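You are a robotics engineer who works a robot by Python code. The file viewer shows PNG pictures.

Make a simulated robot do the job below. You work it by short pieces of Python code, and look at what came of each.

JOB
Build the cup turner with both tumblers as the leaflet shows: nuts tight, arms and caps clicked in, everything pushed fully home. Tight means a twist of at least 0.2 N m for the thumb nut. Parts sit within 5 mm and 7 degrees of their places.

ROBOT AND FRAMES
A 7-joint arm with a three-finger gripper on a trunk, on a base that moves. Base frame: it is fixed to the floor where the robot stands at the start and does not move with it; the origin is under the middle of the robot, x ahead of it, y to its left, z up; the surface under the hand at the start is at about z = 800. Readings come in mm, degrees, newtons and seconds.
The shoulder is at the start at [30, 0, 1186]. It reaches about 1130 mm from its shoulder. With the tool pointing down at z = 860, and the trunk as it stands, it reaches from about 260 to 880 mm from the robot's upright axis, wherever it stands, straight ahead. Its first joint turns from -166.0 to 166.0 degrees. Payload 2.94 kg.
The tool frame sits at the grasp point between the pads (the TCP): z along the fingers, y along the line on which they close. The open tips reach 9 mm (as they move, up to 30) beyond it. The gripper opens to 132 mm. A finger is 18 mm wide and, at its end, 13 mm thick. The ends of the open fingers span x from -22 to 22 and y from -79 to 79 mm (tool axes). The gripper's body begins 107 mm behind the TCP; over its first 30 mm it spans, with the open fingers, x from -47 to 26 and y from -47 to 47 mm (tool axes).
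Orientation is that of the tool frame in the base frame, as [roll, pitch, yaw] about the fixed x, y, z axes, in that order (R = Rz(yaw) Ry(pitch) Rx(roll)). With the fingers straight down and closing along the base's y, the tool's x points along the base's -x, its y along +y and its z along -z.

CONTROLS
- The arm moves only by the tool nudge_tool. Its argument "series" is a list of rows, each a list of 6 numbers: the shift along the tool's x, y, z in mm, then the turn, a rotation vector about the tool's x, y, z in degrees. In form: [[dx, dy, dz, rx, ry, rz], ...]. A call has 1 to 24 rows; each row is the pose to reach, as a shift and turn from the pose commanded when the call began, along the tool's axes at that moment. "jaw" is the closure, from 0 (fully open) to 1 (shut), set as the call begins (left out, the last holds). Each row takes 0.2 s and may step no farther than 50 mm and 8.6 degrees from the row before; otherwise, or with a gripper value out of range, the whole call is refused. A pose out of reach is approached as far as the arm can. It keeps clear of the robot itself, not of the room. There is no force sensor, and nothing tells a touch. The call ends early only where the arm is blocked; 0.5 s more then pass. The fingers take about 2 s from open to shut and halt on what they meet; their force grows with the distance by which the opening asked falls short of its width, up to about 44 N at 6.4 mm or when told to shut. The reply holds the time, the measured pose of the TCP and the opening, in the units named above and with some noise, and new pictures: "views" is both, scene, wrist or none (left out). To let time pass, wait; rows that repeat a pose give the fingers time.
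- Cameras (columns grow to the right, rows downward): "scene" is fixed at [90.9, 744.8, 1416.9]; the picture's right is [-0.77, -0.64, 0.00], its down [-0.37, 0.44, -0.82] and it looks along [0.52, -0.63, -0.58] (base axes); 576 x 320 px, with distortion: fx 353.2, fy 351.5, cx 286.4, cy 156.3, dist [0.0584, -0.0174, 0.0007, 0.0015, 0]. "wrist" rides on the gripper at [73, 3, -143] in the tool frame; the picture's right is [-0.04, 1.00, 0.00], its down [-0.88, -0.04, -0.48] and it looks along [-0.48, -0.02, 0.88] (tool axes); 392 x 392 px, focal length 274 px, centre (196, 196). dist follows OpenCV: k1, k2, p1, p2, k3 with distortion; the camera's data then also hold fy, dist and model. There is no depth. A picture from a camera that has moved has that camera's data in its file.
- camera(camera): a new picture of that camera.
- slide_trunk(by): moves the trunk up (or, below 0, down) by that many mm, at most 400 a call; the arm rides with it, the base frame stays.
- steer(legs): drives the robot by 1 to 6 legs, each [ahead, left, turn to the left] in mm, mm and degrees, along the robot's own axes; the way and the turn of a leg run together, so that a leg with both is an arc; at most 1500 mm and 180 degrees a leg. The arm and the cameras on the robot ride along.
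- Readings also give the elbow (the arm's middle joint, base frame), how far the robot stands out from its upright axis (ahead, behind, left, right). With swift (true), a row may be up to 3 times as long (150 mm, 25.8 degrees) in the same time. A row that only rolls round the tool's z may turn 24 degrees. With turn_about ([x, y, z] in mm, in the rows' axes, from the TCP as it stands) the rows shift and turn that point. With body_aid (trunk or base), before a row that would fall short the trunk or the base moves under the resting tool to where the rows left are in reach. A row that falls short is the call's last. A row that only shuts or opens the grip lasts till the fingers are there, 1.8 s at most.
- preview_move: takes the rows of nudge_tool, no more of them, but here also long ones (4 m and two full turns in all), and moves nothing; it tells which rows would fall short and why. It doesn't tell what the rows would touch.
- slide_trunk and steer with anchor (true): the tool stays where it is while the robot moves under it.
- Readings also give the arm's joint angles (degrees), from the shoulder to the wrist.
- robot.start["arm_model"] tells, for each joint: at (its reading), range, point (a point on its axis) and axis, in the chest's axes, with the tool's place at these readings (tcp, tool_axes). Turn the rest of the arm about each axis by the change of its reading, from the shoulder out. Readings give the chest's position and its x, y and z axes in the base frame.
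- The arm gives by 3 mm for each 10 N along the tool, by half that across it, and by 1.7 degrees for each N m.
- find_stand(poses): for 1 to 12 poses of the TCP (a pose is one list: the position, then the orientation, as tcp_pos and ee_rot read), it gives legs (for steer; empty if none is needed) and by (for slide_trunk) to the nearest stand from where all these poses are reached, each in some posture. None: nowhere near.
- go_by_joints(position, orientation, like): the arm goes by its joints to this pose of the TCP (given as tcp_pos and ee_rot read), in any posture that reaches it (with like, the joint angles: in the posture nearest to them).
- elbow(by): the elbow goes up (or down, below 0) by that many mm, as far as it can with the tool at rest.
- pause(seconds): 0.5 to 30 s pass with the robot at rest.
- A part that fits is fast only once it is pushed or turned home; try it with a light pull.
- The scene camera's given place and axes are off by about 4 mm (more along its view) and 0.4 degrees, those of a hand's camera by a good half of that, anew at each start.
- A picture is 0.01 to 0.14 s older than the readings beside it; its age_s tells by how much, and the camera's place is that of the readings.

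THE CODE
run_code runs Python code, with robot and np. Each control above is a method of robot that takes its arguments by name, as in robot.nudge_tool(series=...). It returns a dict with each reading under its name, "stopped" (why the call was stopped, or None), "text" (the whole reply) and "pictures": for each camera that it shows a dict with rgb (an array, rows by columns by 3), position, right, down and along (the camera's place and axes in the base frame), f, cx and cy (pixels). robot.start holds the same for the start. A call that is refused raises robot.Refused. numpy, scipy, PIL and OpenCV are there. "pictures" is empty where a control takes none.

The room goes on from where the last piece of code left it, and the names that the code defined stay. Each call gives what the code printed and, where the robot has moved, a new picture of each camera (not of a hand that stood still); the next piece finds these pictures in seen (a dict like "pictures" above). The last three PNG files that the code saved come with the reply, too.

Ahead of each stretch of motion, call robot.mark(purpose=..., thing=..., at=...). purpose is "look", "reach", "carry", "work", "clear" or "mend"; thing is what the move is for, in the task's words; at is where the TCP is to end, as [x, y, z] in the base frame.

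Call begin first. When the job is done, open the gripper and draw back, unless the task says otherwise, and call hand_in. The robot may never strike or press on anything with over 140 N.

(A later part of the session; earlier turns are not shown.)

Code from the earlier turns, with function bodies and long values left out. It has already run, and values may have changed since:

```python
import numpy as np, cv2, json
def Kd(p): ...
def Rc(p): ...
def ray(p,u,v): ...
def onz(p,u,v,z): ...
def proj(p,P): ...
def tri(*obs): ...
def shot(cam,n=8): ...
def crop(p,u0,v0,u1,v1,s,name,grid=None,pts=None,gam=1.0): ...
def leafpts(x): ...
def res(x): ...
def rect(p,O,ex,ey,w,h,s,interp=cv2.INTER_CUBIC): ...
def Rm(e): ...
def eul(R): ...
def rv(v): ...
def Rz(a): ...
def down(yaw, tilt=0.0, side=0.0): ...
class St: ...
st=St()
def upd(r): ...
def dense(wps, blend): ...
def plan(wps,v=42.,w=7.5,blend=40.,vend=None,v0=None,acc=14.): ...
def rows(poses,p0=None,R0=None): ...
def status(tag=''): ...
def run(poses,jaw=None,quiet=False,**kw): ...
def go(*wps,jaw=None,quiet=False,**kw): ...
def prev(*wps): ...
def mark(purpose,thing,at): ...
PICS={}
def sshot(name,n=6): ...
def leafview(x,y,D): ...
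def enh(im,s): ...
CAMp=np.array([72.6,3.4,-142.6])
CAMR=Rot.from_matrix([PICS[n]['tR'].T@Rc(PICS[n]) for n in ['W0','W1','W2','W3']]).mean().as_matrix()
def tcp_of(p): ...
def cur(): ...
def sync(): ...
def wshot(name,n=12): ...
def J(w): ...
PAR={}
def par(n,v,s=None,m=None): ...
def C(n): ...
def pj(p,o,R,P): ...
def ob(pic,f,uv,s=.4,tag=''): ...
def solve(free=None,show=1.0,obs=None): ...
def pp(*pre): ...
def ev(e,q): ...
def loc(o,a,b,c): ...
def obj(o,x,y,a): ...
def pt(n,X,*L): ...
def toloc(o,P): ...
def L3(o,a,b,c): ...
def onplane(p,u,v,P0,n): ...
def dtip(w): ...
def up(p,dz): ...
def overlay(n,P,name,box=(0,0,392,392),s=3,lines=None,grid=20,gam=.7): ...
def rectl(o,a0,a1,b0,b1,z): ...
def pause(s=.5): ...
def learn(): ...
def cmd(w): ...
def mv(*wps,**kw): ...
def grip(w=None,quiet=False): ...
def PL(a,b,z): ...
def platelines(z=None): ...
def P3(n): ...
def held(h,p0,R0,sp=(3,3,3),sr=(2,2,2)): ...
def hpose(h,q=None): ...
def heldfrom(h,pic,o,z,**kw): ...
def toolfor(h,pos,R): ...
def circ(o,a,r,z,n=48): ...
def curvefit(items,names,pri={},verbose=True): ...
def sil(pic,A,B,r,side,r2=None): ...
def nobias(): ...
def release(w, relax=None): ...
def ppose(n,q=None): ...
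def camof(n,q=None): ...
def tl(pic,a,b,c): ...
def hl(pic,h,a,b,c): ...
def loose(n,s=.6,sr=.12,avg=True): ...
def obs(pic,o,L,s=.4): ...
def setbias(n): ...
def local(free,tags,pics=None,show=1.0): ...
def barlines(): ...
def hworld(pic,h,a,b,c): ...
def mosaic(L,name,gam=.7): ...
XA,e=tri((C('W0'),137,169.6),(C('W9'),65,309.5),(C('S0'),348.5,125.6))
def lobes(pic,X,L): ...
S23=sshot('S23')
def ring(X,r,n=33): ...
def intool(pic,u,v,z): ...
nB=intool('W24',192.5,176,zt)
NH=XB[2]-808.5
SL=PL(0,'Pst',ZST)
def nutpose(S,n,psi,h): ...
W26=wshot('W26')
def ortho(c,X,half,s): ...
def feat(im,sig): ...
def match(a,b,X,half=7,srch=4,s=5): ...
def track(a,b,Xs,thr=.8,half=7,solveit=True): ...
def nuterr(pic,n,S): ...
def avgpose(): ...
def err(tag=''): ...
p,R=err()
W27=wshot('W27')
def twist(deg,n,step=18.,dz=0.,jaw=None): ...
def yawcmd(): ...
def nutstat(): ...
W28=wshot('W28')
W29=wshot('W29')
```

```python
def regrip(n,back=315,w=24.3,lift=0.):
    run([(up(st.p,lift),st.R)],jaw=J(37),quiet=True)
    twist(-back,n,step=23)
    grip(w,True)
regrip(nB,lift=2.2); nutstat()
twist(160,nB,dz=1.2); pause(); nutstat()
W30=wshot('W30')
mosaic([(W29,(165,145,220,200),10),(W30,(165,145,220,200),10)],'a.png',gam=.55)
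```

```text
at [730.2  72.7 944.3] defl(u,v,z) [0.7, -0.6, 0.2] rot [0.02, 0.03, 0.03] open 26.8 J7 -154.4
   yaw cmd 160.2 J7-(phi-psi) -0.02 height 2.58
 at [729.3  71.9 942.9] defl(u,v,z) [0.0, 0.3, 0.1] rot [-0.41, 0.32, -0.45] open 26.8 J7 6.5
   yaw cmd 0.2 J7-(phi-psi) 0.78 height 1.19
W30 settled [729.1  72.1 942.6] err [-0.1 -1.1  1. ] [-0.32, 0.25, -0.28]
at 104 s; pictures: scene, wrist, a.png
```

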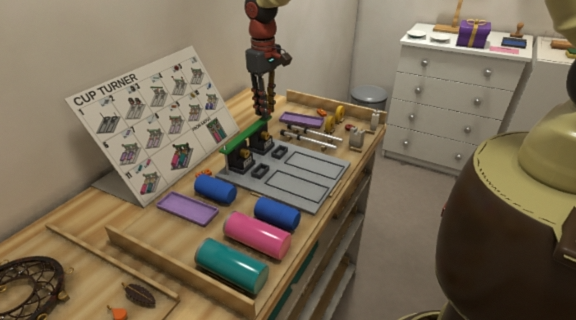

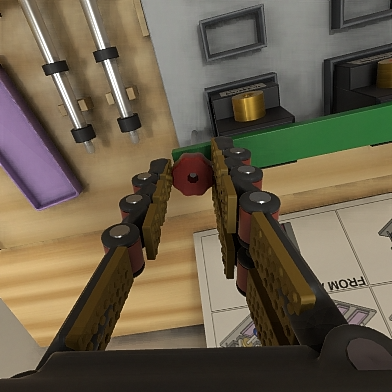

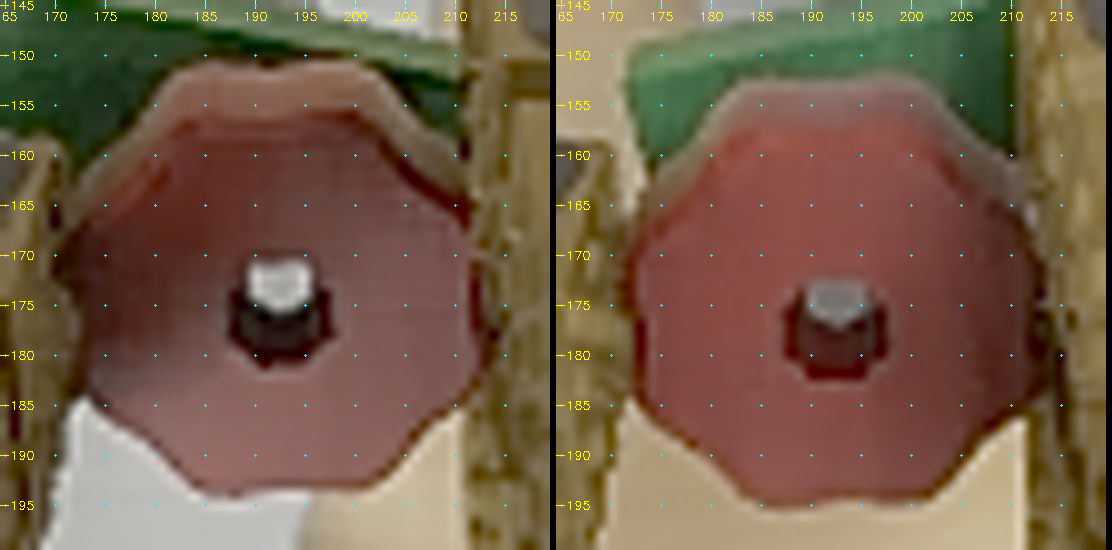

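```python
twist(155,nB,dz=.5); pause(); nutstat()
W31=wshot('W31')
mosaic([(W29,(165,145,220,200),10),(W31,(165,145,220,200),10)],'a.png',gam=.55)
```

```text
at [729.5  73.2 943.6] defl(u,v,z) [0.7, 0.0, 1.2] rot [-0.08, -0.33, -0.33] open 26.8 J7 161.0
   yaw cmd -154.8 J7-(phi-psi) 0.28 height 1.81
W31 settled [729.6  73.8 943.9] err [ 1.  -0.9  2.8] [-0.01, -0.44, -0.14]
at 107 s; pictures: scene, wrist, a.png
```

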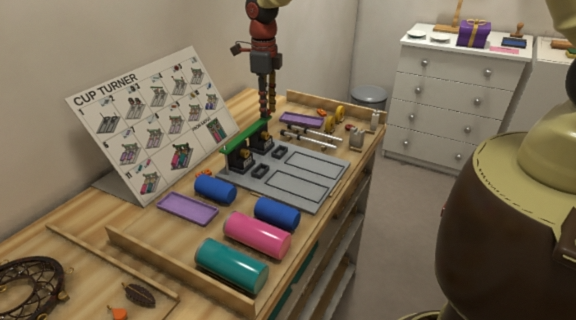

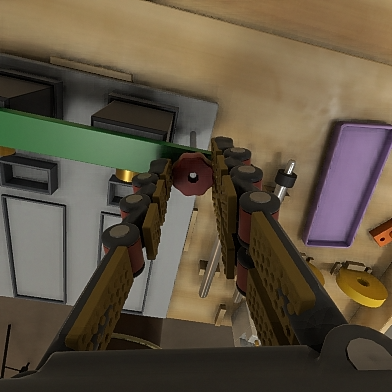

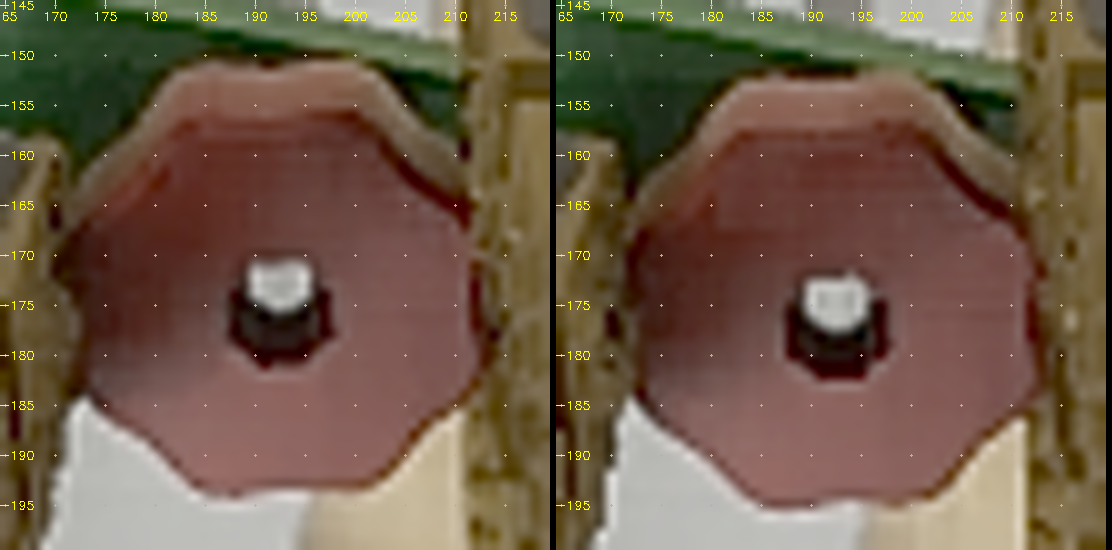

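```python
regrip(nB,lift=1.0)
twist(160,nB,dz=.8); pause(); nutstat()
W32=wshot('W32')
mosaic([(W30,(165,145,220,200),10),(W32,(165,145,220,200),10)],'a.png',gam=.55)
```

```text
at [729.4  71.3 942.9] defl(u,v,z) [-0.0, -0.2, 0.3] rot [-0.21, -0.01, -0.21] open 26.6 J7 6.0
   yaw cmd 0.2 J7-(phi-psi) 0.38 height 1.17
W32 settled [728.7  72.3 942.7] err [-0.5 -1.   1.3] [-0.12, -0.12, 0.0]
at 115 s; pictures: scene, wrist, a.png
```

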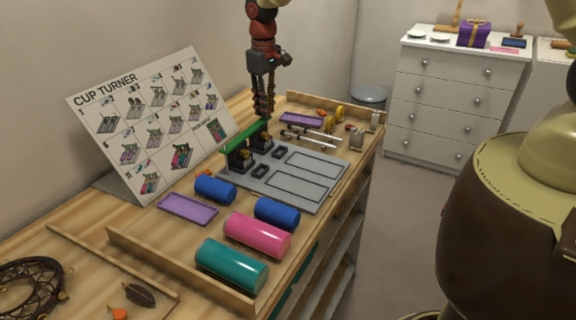

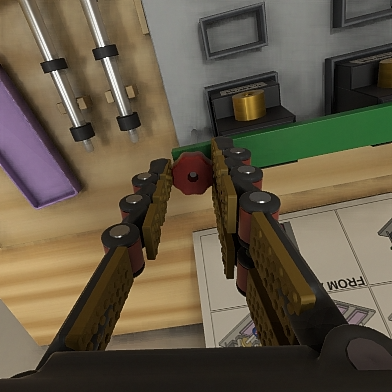

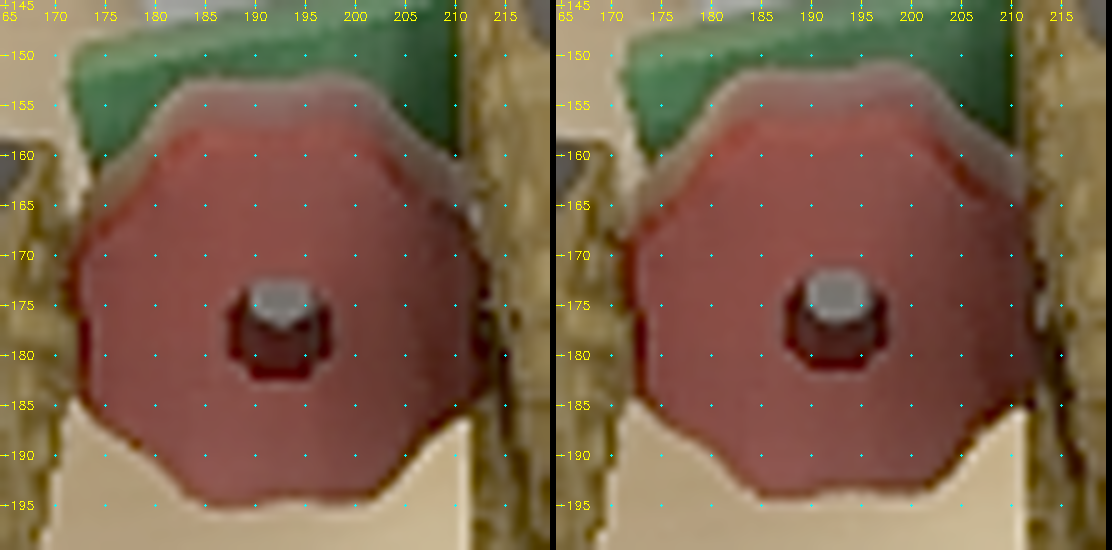

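```python
twist(30,nB,step=10); pause(); nutstat()
W33=wshot('W33')
mosaic([(W32,(165,145,220,200),10),(W33,(165,145,220,200),10)],'a.png',gam=.55)
```

```text
at [728.8  71.8 942.5] defl(u,v,z) [-0.1, 0.2, -0.1] rot [-0.32, 0.02, -0.26] open 26.6 J7 36.2
   yaw cmd -29.8 J7-(phi-psi) 0.48 height 0.71
W33 settled [728.9  72.3 942.2] err [ 0.1 -1.1  0.9] [-0.21, -0.03, -0.1]
at 117 s; pictures: scene, wrist, a.png
```

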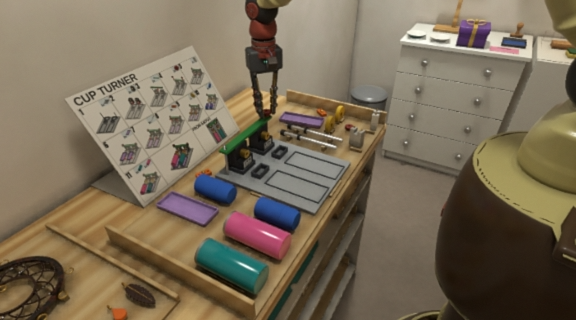

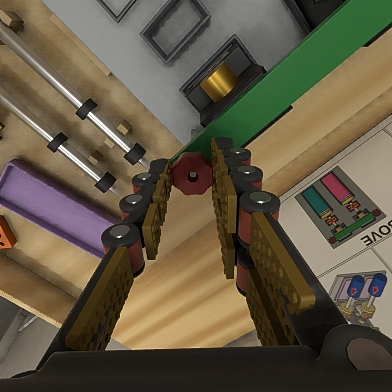

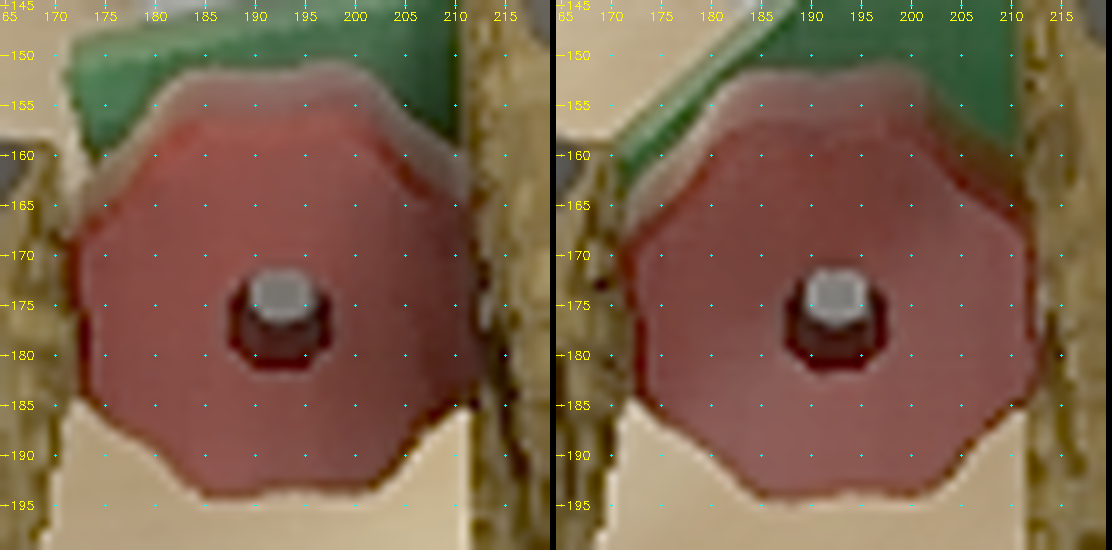

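```python
def lag(): return (st.last['joint angles'][6]+st.last['joint angles'][0]+yawcmd()+180)%360-180
for d in (65,60):
    twist(d,nB,step=14,dz=.3); print('lag',round(lag(),2),'open',st.last['opening'])
    if lag()<-.5 or st.last['opening']>27.3: break
pause(); nutstat()
W34=wshot('W34')
mosaic([(W31,(165,145,220,200),10),(W34,(165,145,220,200),10)],'a.png',gam=.55)
```

```text
lag 0.08 open 26.6
lag 0.18 open 26.6
 at [729.6  73.1 942.7] defl(u,v,z) [0.8, -0.0, 0.7] rot [-0.1, 0.04, -0.08] open 26.6 J7 160.8
   yaw cmd -154.8 J7-(phi-psi) 0.08 height 0.91
W34 settled [728.7  73.7 942.5] err [ 0.  -1.   1.8] [-0.03, -0.02, 0.08]
at 121 s; pictures: scene, wrist, a.png
```

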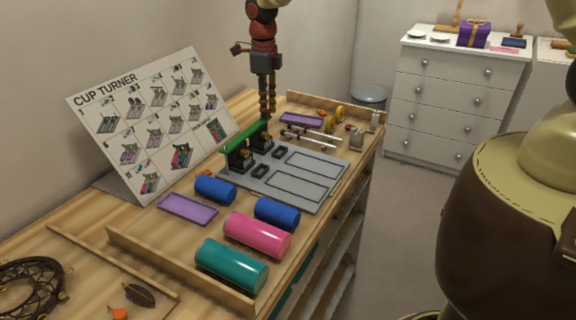

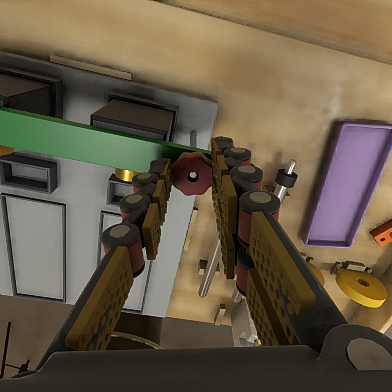

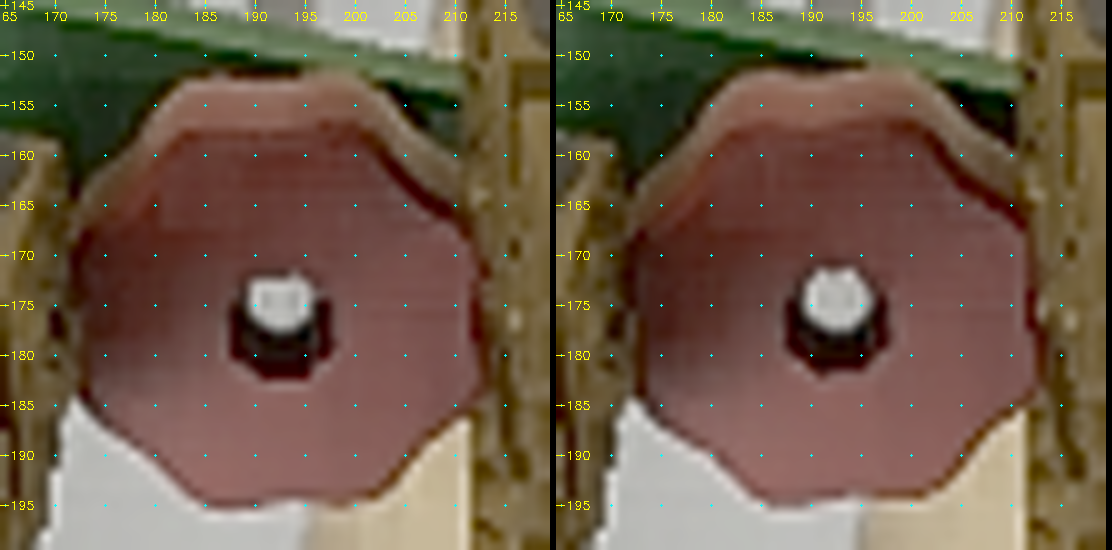

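```python
regrip(nB,lift=.5)
tot=0
for d in (65,60,65,60,65):
    twist(d,nB,step=14,dz=.15); tot+=d; print(tot,'lag',round(lag(),2),'open',st.last['opening'])
    if lag()<-.5 or st.last['opening']>27.3: break
pause(); nutstat()
W35=wshot('W35')
mosaic([(W34,(165,145,220,200),10),(W35,(165,145,220,200),10)],'a.png',gam=.55)
```

```text
65 lag 0.48 open 26.7
125 lag 0.68 open 26.7
190 lag 0.68 open 26.7
250 lag 0.68 open 26.7
315 lag 0.28 open 26.7
 at [728.2  73.1 942.5] defl(u,v,z) [-0.5, 0.2, 0.7] rot [-0.18, -0.03, -0.31] open 26.7 J7 161.2
   yaw cmd -154.8 J7-(phi-psi) 0.48 height 0.72
W35 settled [728.7  73.7 942.2] err [ 0.  -1.   1.8] [-0.1, -0.11, -0.19]
at 135 s; pictures: scene, wrist, a.png
```

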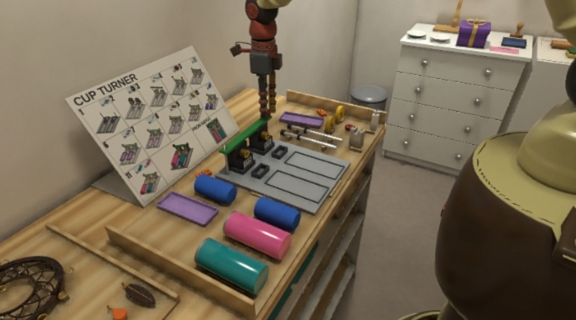

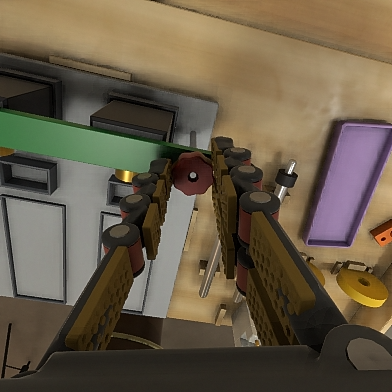

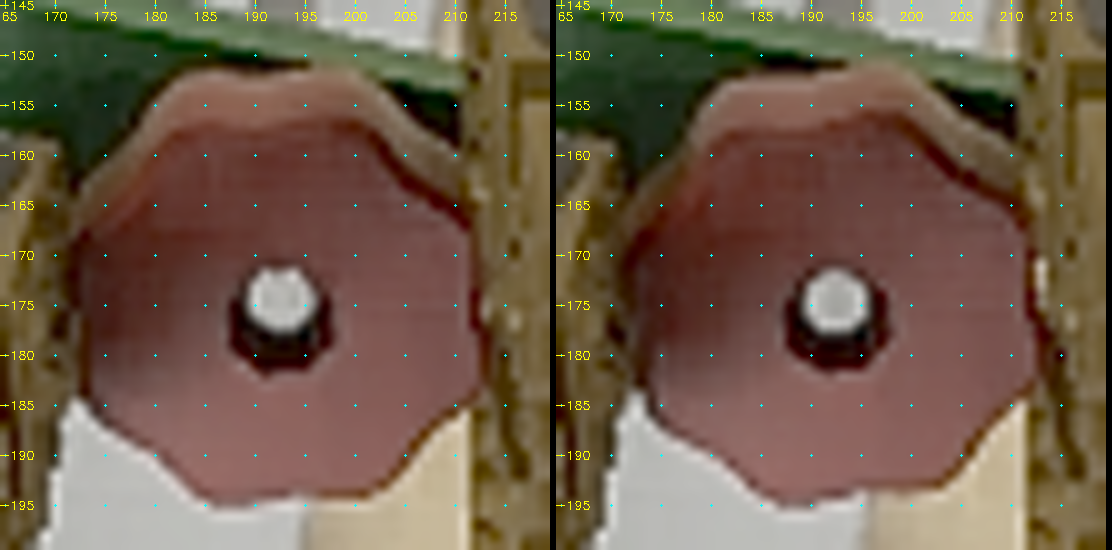

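```python
def nutmeas(pic,zt=19.3):
    p=PICS[pic]; o=CAMp+[PAR['wtx'],PAR['wty'],PAR['wtz']]; R=rv([PAR['wrx'],PAR['wry'],PAR['wrz']])@CAMR
    c=dict(p); c['position']=o; c['right'],c['down'],c['along']=R.T
    s=12; im=rect(c,np.array([-20,-20,zt]),np.array([1.,0,0]),np.array([0,1.,0]),40,40,s).astype(np.float32)
    return im
def polar_angle(pic,cen):
    p=PICS[pic]; o=CAMp+[PAR['wtx'],PAR['wty'],PAR['wtz']]; R=rv([PAR['wrx'],PAR['wry'],PAR['wrz']])@CAMR
    im=p['rgb'].astype(np.float32); red=(im[...,0]-im[...,1])/(im.sum(2)+20)
    X=o+ (lambda r:r*(19.3-o[2])/r[2])(R@np.array([(cen[0]-196)/274.3,(cen[1]-196)/274.3,1]))
    th=np.radians(np.arange(180-67.5,180+67.5,1.5)+.75); rr=np.arange(9,16,.1)
    P=X+np.stack([rr[None]*np.cos(th)[:,None],rr[None]*np.sin(th)[:,None],0*rr[None]*th[:,None]],-1)
    uv=pj(p,o,R,P).astype(np.float32); A=cv2.remap(red,uv[...,0],uv[...,1],cv2.INTER_LINEAR)
    g=cv2.GaussianBlur(A,(0,0),2); g=g[:,2:]-g[:,:-2]; rad=rr[1:-1][g.argmin(1)]
    M=np.stack([np.ones_like(th),np.cos(th),np.sin(th),np.cos(8*th),np.sin(8*th)],1); k=np.linalg.lstsq(M,rad,rcond=None)[0]
    return round(float(np.degrees(np.arctan2(-k[4],-k[3]))/8),1), round(float(np.hypot(k[3],k[4])),2)
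def studgap(pic):
    im=PICS[pic]['rgb'].astype(float); col=cv2.resize(im[168:188,191:194].mean(1,keepdims=True),(1,200),interpolation=cv2.INTER_CUBIC)[:,0]
    G=np.gradient(col[:,1]); Rr=np.gradient(col[:,0]); i=40+G[40:140].argmin(); j=i+15+Rr[i+15:].argmax(); return round((j-i)/10,1),round(168+j/10-.45,1)
twist(8,nB,step=8); pause(); nutstat(); W36=wshot('W36')
for n in ['W27','W28','W29','W30','W31','W32','W33','W34','W35','W36']:
    gp=studgap(n); print(n,gp,polar_angle(n,(192.5,gp[1]-5)))
mosaic([(W35,(165,145,220,200),10),(W36,(165,145,220,200),10)],'a.png',gam=.55)
```

```text
at [728.8  73.2 942.5] defl(u,v,z) [-0.1, 0.2, 0.7] rot [-0.22, -0.16, -0.6] open 26.7 J7 169.5
   yaw cmd -162.8 J7-(phi-psi) 0.68 height 0.72
W36 settled [729.7  73.8 942.3] err [ 0.9 -1.   1.8] [-0.14, -0.31, -0.48]
W27 (np.float64(6.4), np.float64(181.0)) (-1.6, 0.65)
W28 (np.float64(6.2), np.float64(181.4)) (-0.9, 0.57)
W29 (np.float64(5.8), np.float64(181.2)) (-0.1, 0.54)
W30 (np.float64(5.7), np.float64(182.5)) (-1.3, 0.59)
W31 (np.float64(5.3), np.float64(182.5)) (-0.7, 0.59)
W32 (np.float64(5.0), np.float64(181.6)) (-1.9, 0.62)
W33 (np.float64(5.1), np.float64(181.8)) (-1.0, 0.6)
W34 (np.float64(4.9), np.float64(182.0)) (-1.4, 0.53)
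W35 (np.float64(4.1), np.float64(181.6)) (-5.2, 0.54)
W36 (np.float64(4.0), np.float64(181.6)) (-5.7, 0.55)
at 136 s; pictures: scene, wrist, a.png
```

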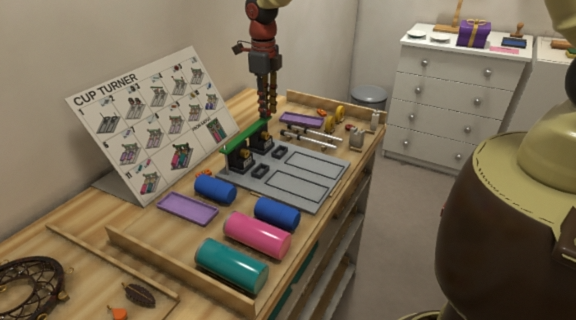

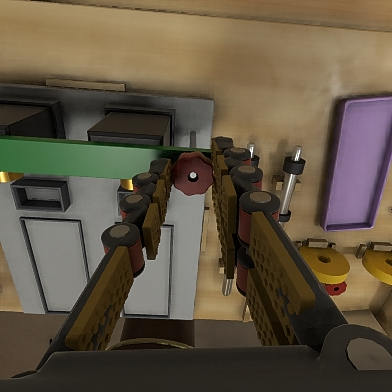

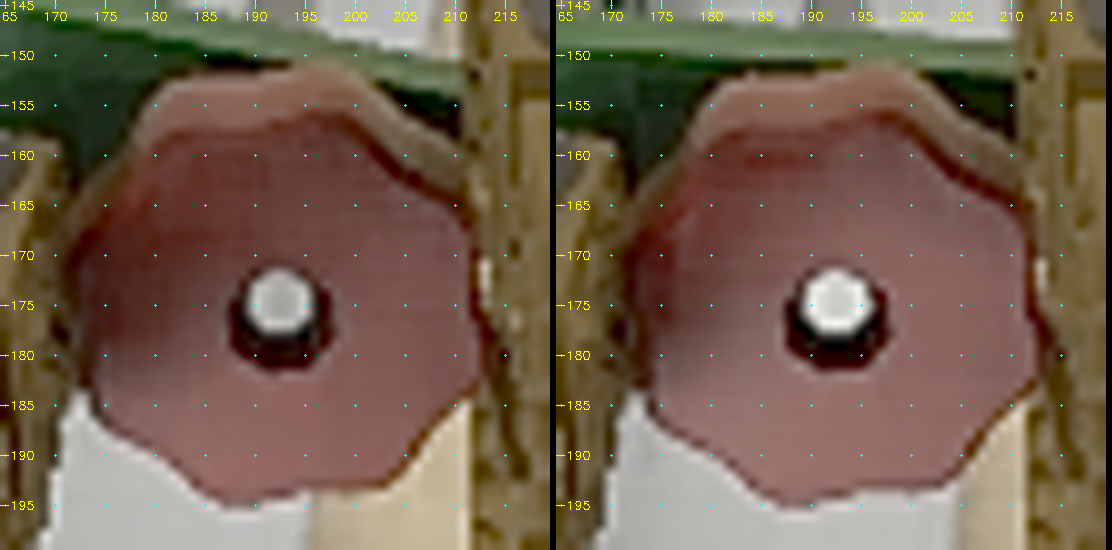

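```python
def nutang():
    wshot_q('tmp',4); gp=studgap('tmp'); return polar_angle('tmp',(192.5,gp[1]-5))[0],float(gp[0])
def wshot_q(name,n):
    import io,contextlib
    with contextlib.redirect_stdout(io.StringIO()): return wshot(name,n)
regrip(nB,back=329,w=22.5,lift=.3); a0=nutang()[0]; print('start',a0,'lag',round(lag(),2))
tot=0
for d in (65,65,65,65,60):
    twist(d,nB,step=14,dz=.15); tot+=d; a=nutang(); print(tot,'lag',round(lag(),2),'open',st.last['opening'],'nut',a)
    if lag()<-.4 or st.last['opening']>27.5 or abs(a[0]-a0)>5: break
nutstat()
W37=wshot('W37')
mosaic([(W36,(165,145,220,200),10),(W37,(165,145,220,200),10)],'a.png',gam=.55)
```

```text
start 9.5 lag 0.18
65 lag 0.48 open 26.4 nut (9.7, 3.9)
130 lag 0.38 open 26.4 nut (9.2, 4.0)
195 lag 0.58 open 26.4 nut (9.8, 3.8)
260 lag 0.28 open 26.4 nut (10.5, 3.2)
320 lag 0.28 open 26.4 nut (10.1, 3.1)
 at [728.7  72.3 941. ] defl(u,v,z) [-0.2, -0.7, -0.3] rot [-0.28, 0.14, -0.1] open 26.4 J7 160.0
   yaw cmd -153.8 J7-(phi-psi) 0.28 height -0.72
W37 settled [729.3  73.  940.8] err [ 0.7 -1.7  0.8] [-0.17, -0.04, 0.03]
at 150 s; pictures: scene, wrist, a.png
```

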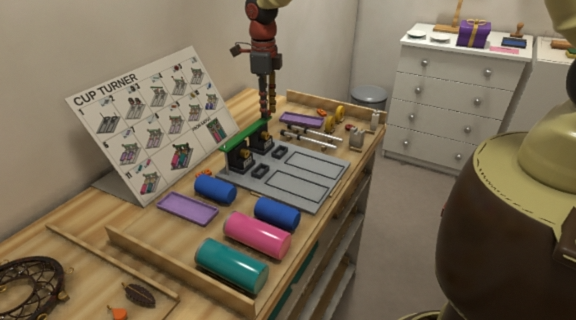

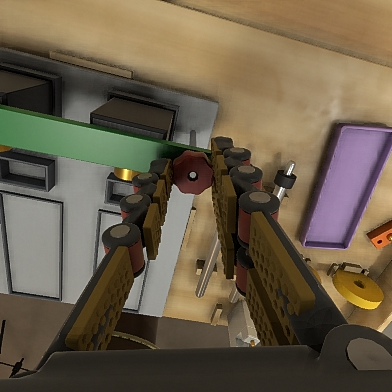

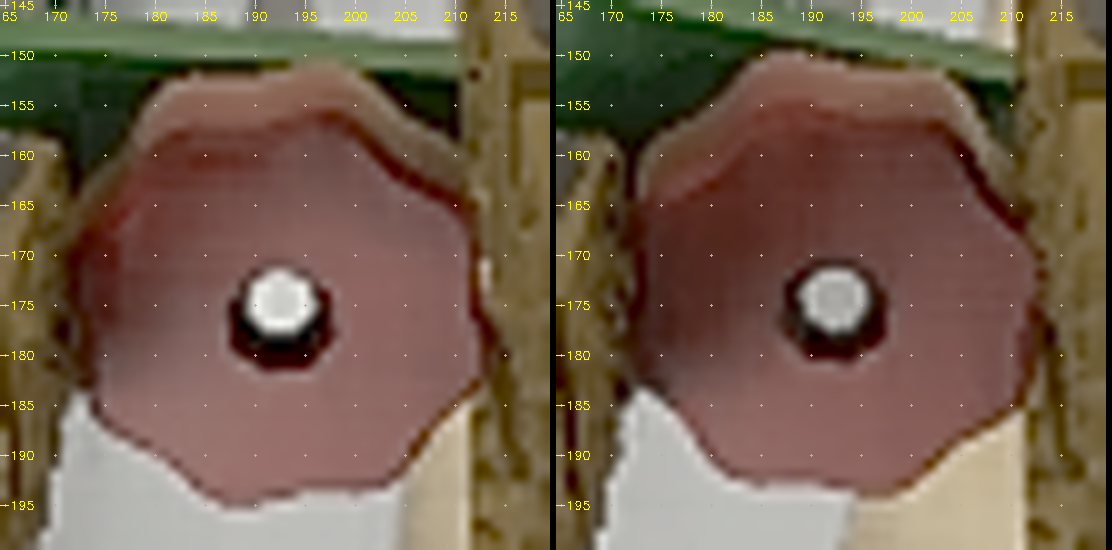

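```python
def stroke(n,segs=(80,80,80,85),back=325,w=22.5,lift=0.):
    regrip(n,back=back,w=w,lift=lift); a0=nutang()[0]; print('start',a0,'lag',round(lag(),2)); tot=0
    for d in segs:
        twist(d,n,step=16,dz=d/360); tot+=d; a=nutang(); print(tot,'lag',round(lag(),2),'open',st.last['opening'],'nut',a)
        if lag()<-.4 or abs((a[0]-a0+22.5)%45-22.5)>4: return True
    return False
print(stroke(nB))
nutstat()
W38=wshot('W38')
mosaic([(W37,(165,145,220,200),10),(W38,(165,145,220,200),10)],'a.png',gam=.55)
```

```text
start 21.7 lag 0.18
80 lag -0.02 open 26.4 nut (21.7, 3.9)
160 lag -0.32 open 26.4 nut (-21.8, 3.6)
240 lag 0.08 open 27.1 nut (-10.1, 3.0)
True
 at [728.5  72.3 940.9] defl(u,v,z) [-0.0, 0.4, 0.3] rot [-0.43, 0.27, 0.33] open 27.1 J7 74.9
   yaw cmd -68.8 J7-(phi-psi) 0.08 height -0.83
W38 settled [728.3  72.9 940.5] err [-0.1 -0.8  1.2] [-0.33, 0.14, 0.39]
at 160 s; pictures: scene, wrist, a.png
```

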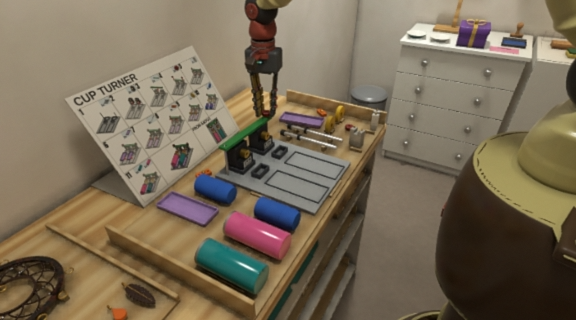

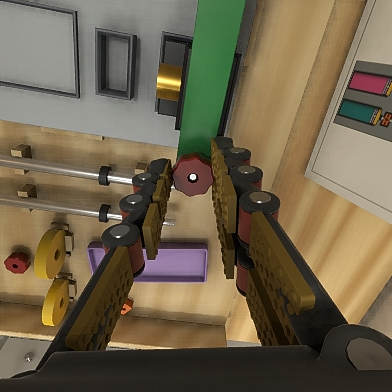

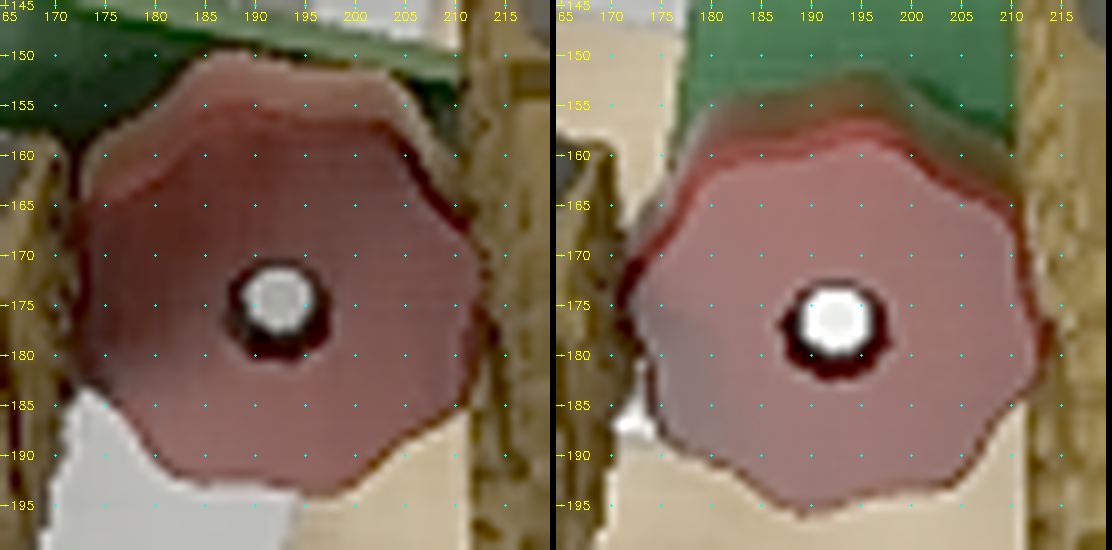

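```python
a0=nutang()[0]
grip(None,True); twist(12,nB,step=6); nutstat(); print(a0,nutang())
```

```text
at [729.1  73.1 940.8] defl(u,v,z) [0.7, 0.8, 0.2] rot [-0.06, 0.13, 0.65] open 26.4 J7 86.2
   yaw cmd -80.8 J7-(phi-psi) -0.52 height -0.92
-10.0 (-14.6, 3.2)
at 161 s; pictures: scene, wrist
```

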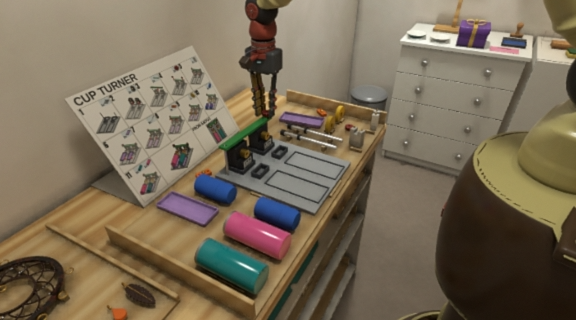

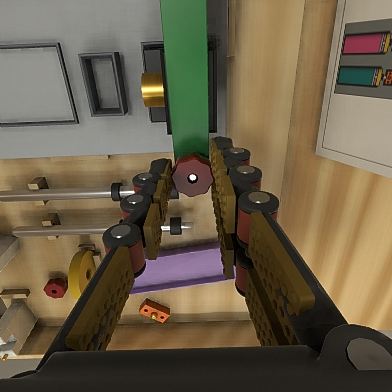

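```python
for nm,o_ in {'disc1':((C('W0'),169.5,195.5),(C('S0'),330.7,123)),'disc2':((C('W0'),119.3,205.5),(C('S0'),341,113)),'post1pin':((C('W0'),174.3,122.5),(C('S0'),361.5,129.5)),'post2pin':((C('W0'),80.8,139.5),(C('S0'),375.3,112))}.items():
    X,e=tri(*o_); print(nm,X,Rz(PAR['P_a']).T@(X-XA),e)
Rg=down(10); g=np.array([XA[0],XA[1],XA[2]-12+30])
mark('clear','thumb nut',up(st.p,40))
grip(42,True)
mark('reach','thumb nut',g)
nobias(); p0=st.p.copy()
mv((up(p0,45),down(-76)),(np.array([640,-70,985.]),down(-25)),(up(g,105),down(6)),(up(g,35),Rg),blend=[22,60,40],v=36,w=8.3,acc=8,vend=3,v0=5)
pause()
W39=wshot('W39'); loose('W39'); setbias('W39')
overlay('W39',None,'a.png',(130,110,250,200),8,[ring(XA,14)],5,.7)
crop(W39,0,0,392,300,4,'b.png',20,gam=.7)
```

```text
disc1 [ 615.6 -112.6  841.7] [45.9 39.1 16.5] [array([0.2, 0.8]), array([0.3, 0.2])]
disc2 [ 627.4 -190.   843. ] [ 43.6 -39.1  17.7] [array([-0. , -0.1]), array([-0.1, -0. ])]
post1pin [499.  -95.3 871.3] [-65.6  77.2  46.1] [array([-0.2, -0.6]), array([-0.2, -0.1])]
post2pin [ 514.4 -208.4  877.8] [-70.9 -36.9  52.5] [array([0.1, 0.2]), array([0.1, 0. ])]
 t 167.2 tcp [ 577.6 -160.8  880.4] err [ 0.1 -1.4  2.2] rot err [0.08, 0.12, -0.3] open 42.0 J [16.6, 24.7, 33.1, 88.9, 0.3, 33.2, -26.5] 
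W39 settled [ 578.2 -160.4  879.9] err [ 0.7 -1.   1.6] [0.22, 0.06, -0.32]
bias [ 0.5 -2.2  1.6] [0.15, 0.09, -0.31]
at 168 s; pictures: scene, wrist, a.png, b.png
```

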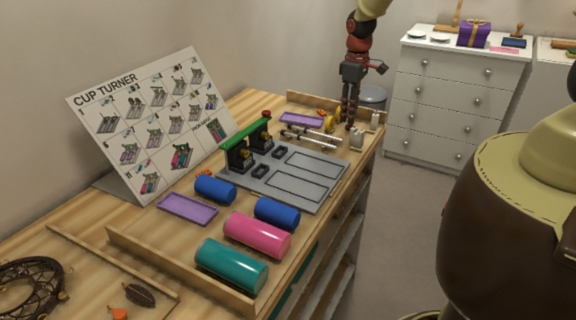

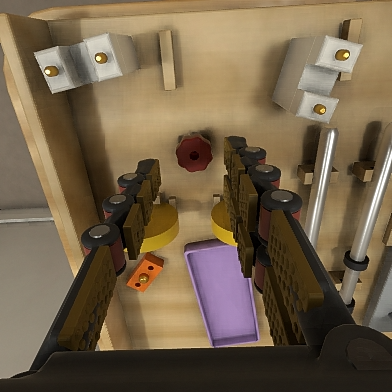

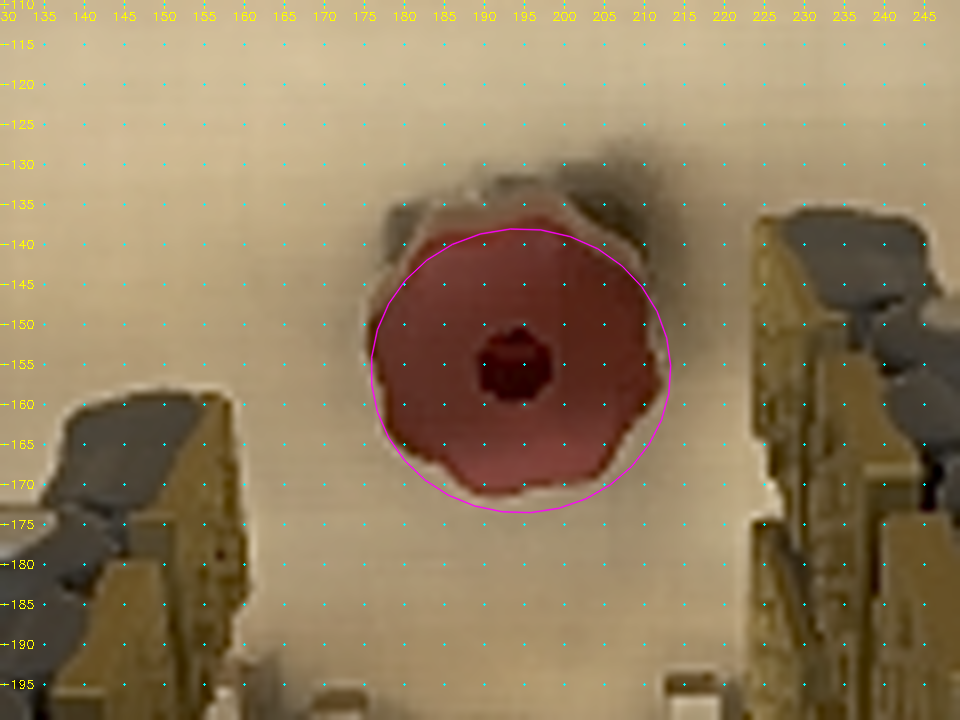

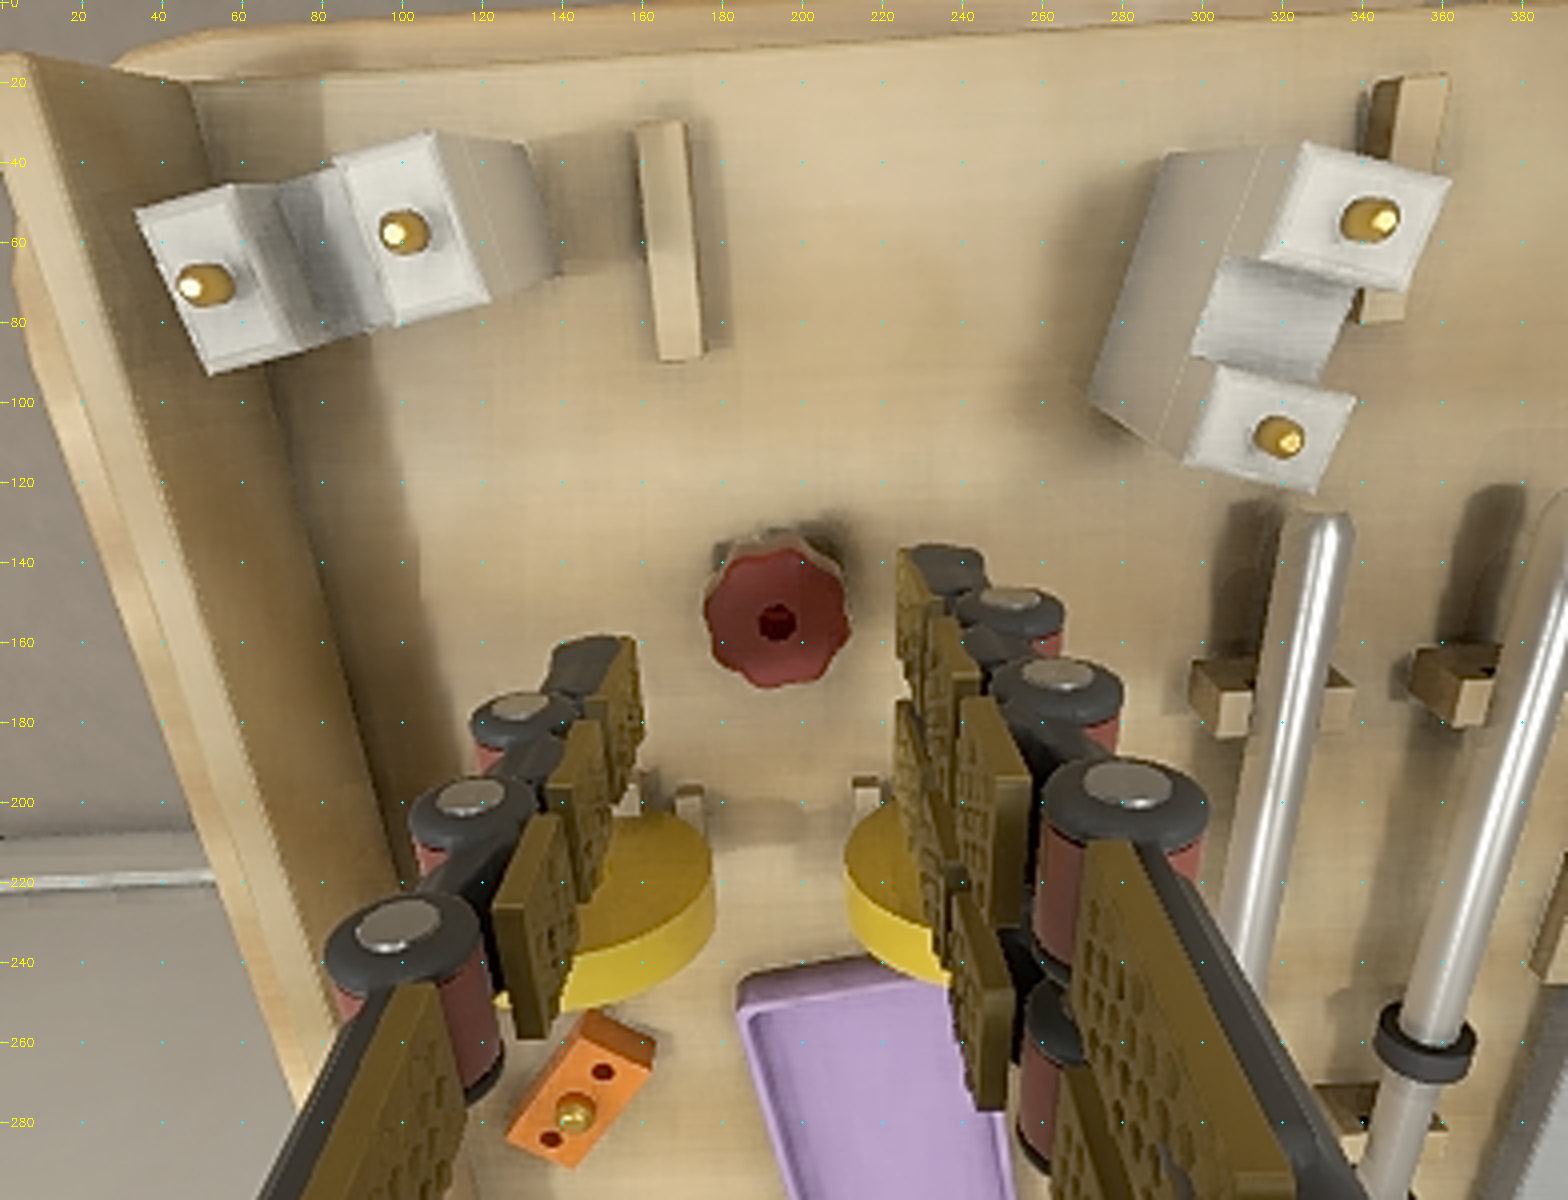

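```python
XA=onz(C('W39'),193.8,155.2,825.1); g=np.array([XA[0],XA[1],XA[2]-12.5+30])
mv((up(g,15),Rg),(g,Rg),v=7,acc=3,vend=2,v0=4,blend=4,quiet=True,jaw=J(38))
grip(None,True); p,R=err()
W40=wshot('W40'); loose('W40'); ztA=ppose('W40')[0][2]-825.1; print(ztA)
assert 25<st.last['opening']<29
nA=np.array([0,.8,ztA])
T=nutpose(SL,nA,186,32)
mark('carry','thumb nut',nutpose(SL,nA,186,-8)[0])
p0=st.p+st.b; nobias()
mv((up(p0,100),down(18)),(np.array([610,-10,1010.]),down(80)),(np.array([670,190,1015.]),down(160)),(up(T[0],12),T[1]),T,blend=[45,60,40,10],v=36,w=8.2,acc=7,vend=2,v0=4)
pause()
W41=wshot('W41'); loose('W41'); setbias('W41')
overlay('W41',[SL],'a.png',(110,70,300,260),7,platelines(),10,.7)
mosaic([(W40,(165,145,220,200),10),(W41,(165,135,220,200),10)],'b.png',gam=.55)
```

```text
at [ 573.2 -159.2  842.9] defl(u,v,z) [-3.3, 1.5, 0.3] rot [-0.18, 0.01, 0.18] open 27.0 J7 -26.3
W40 settled [ 573.1 -159.8  842.1] err [-3.1 -1.9  1.2] [-0.01, 0.14, -0.06]
17.80741920102264
 t 177.9 tcp [693.6 267.  988.4] err [ 0.2 -2.4  2.4] rot err [-0.18, -0.22, -0.1] open 27.0 J [-22.0, 35.9, 20.4, 67.5, -0.2, 55.7, -163.9] 
W41 settled [694.1 268.  988.5] err [ 0.6 -1.4  2.4] [-0.14, -0.29, 0.01]
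bias [ 0.5 -1.9  2.4] [-0.16, -0.25, -0.04]
at 178 s; pictures: scene, wrist, a.png, b.png
```

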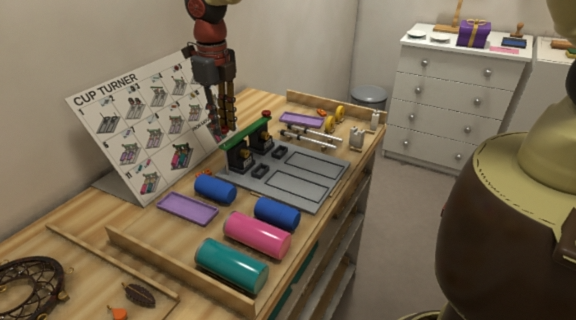

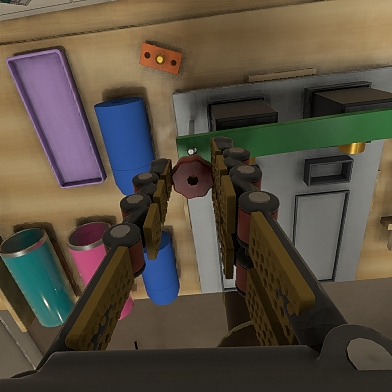

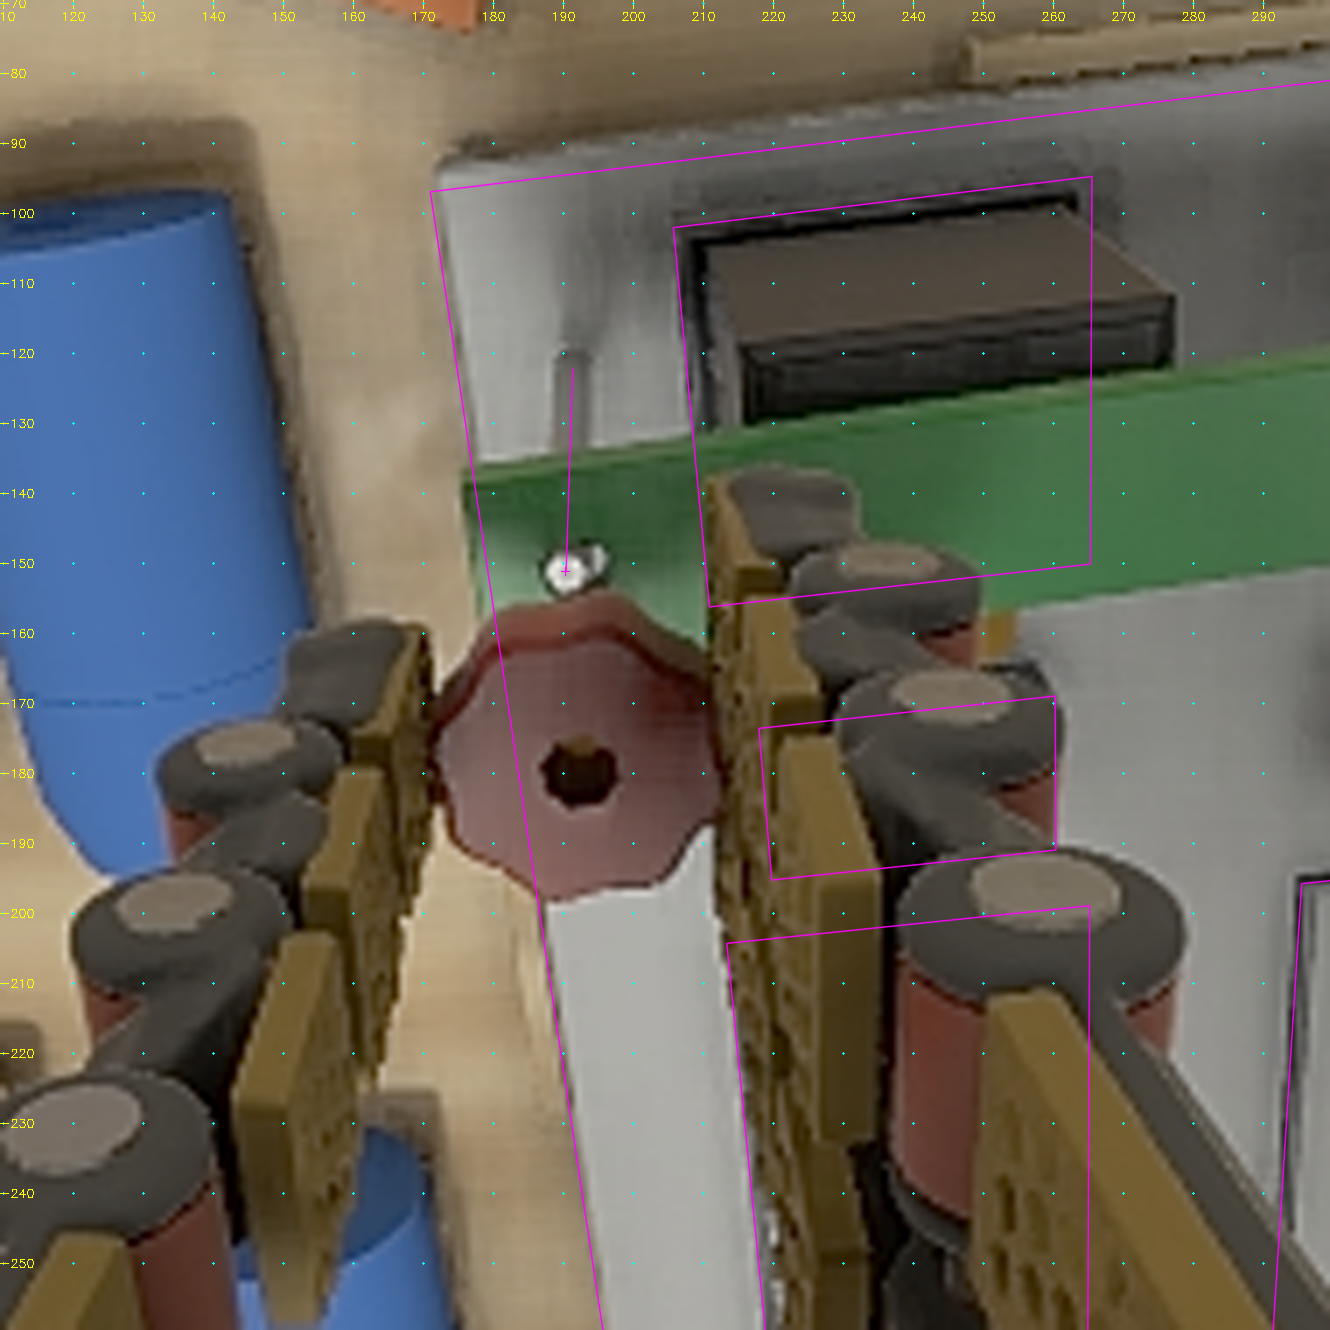

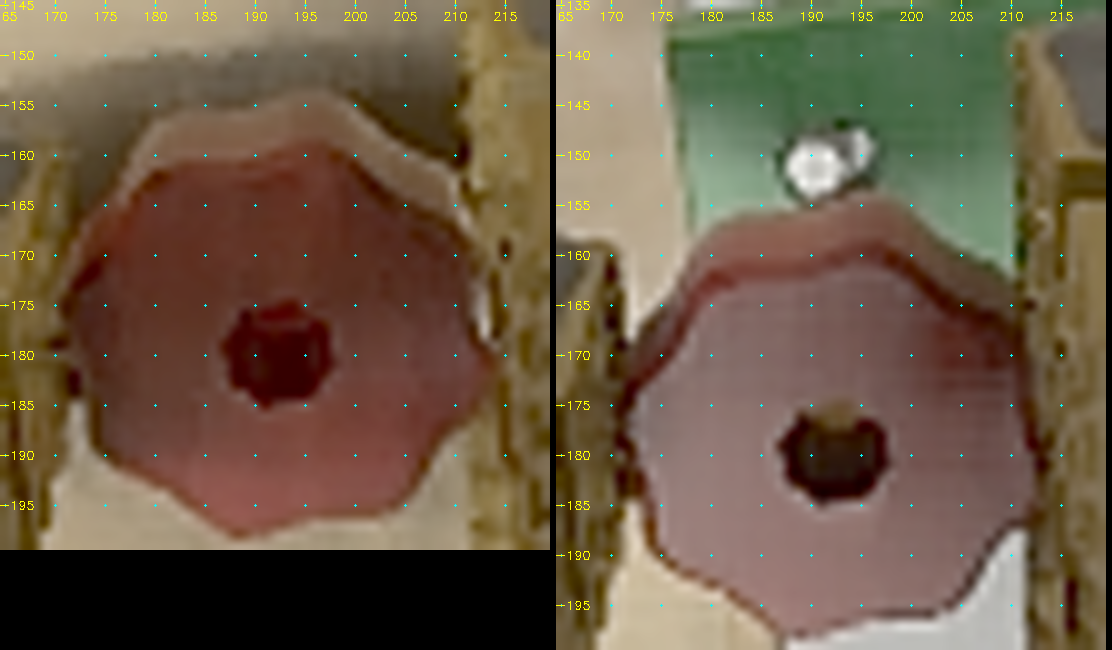

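```python
S41=sshot('S41',12)
mosaic([(S23,(208,100,282,180),11),(S41,(208,100,282,180),11)],'a.png',gam=.6)
mosaic([(PICS[n],(0,90,215,200),4) for n in ('W29','W31')],'b.png',gam=.6)
mosaic([(PICS[n],(0,90,215,200),4) for n in ('W35','W37')],'c.png',gam=.6)
```

```text
at 178 s; pictures: a.png, b.png, c.png
```

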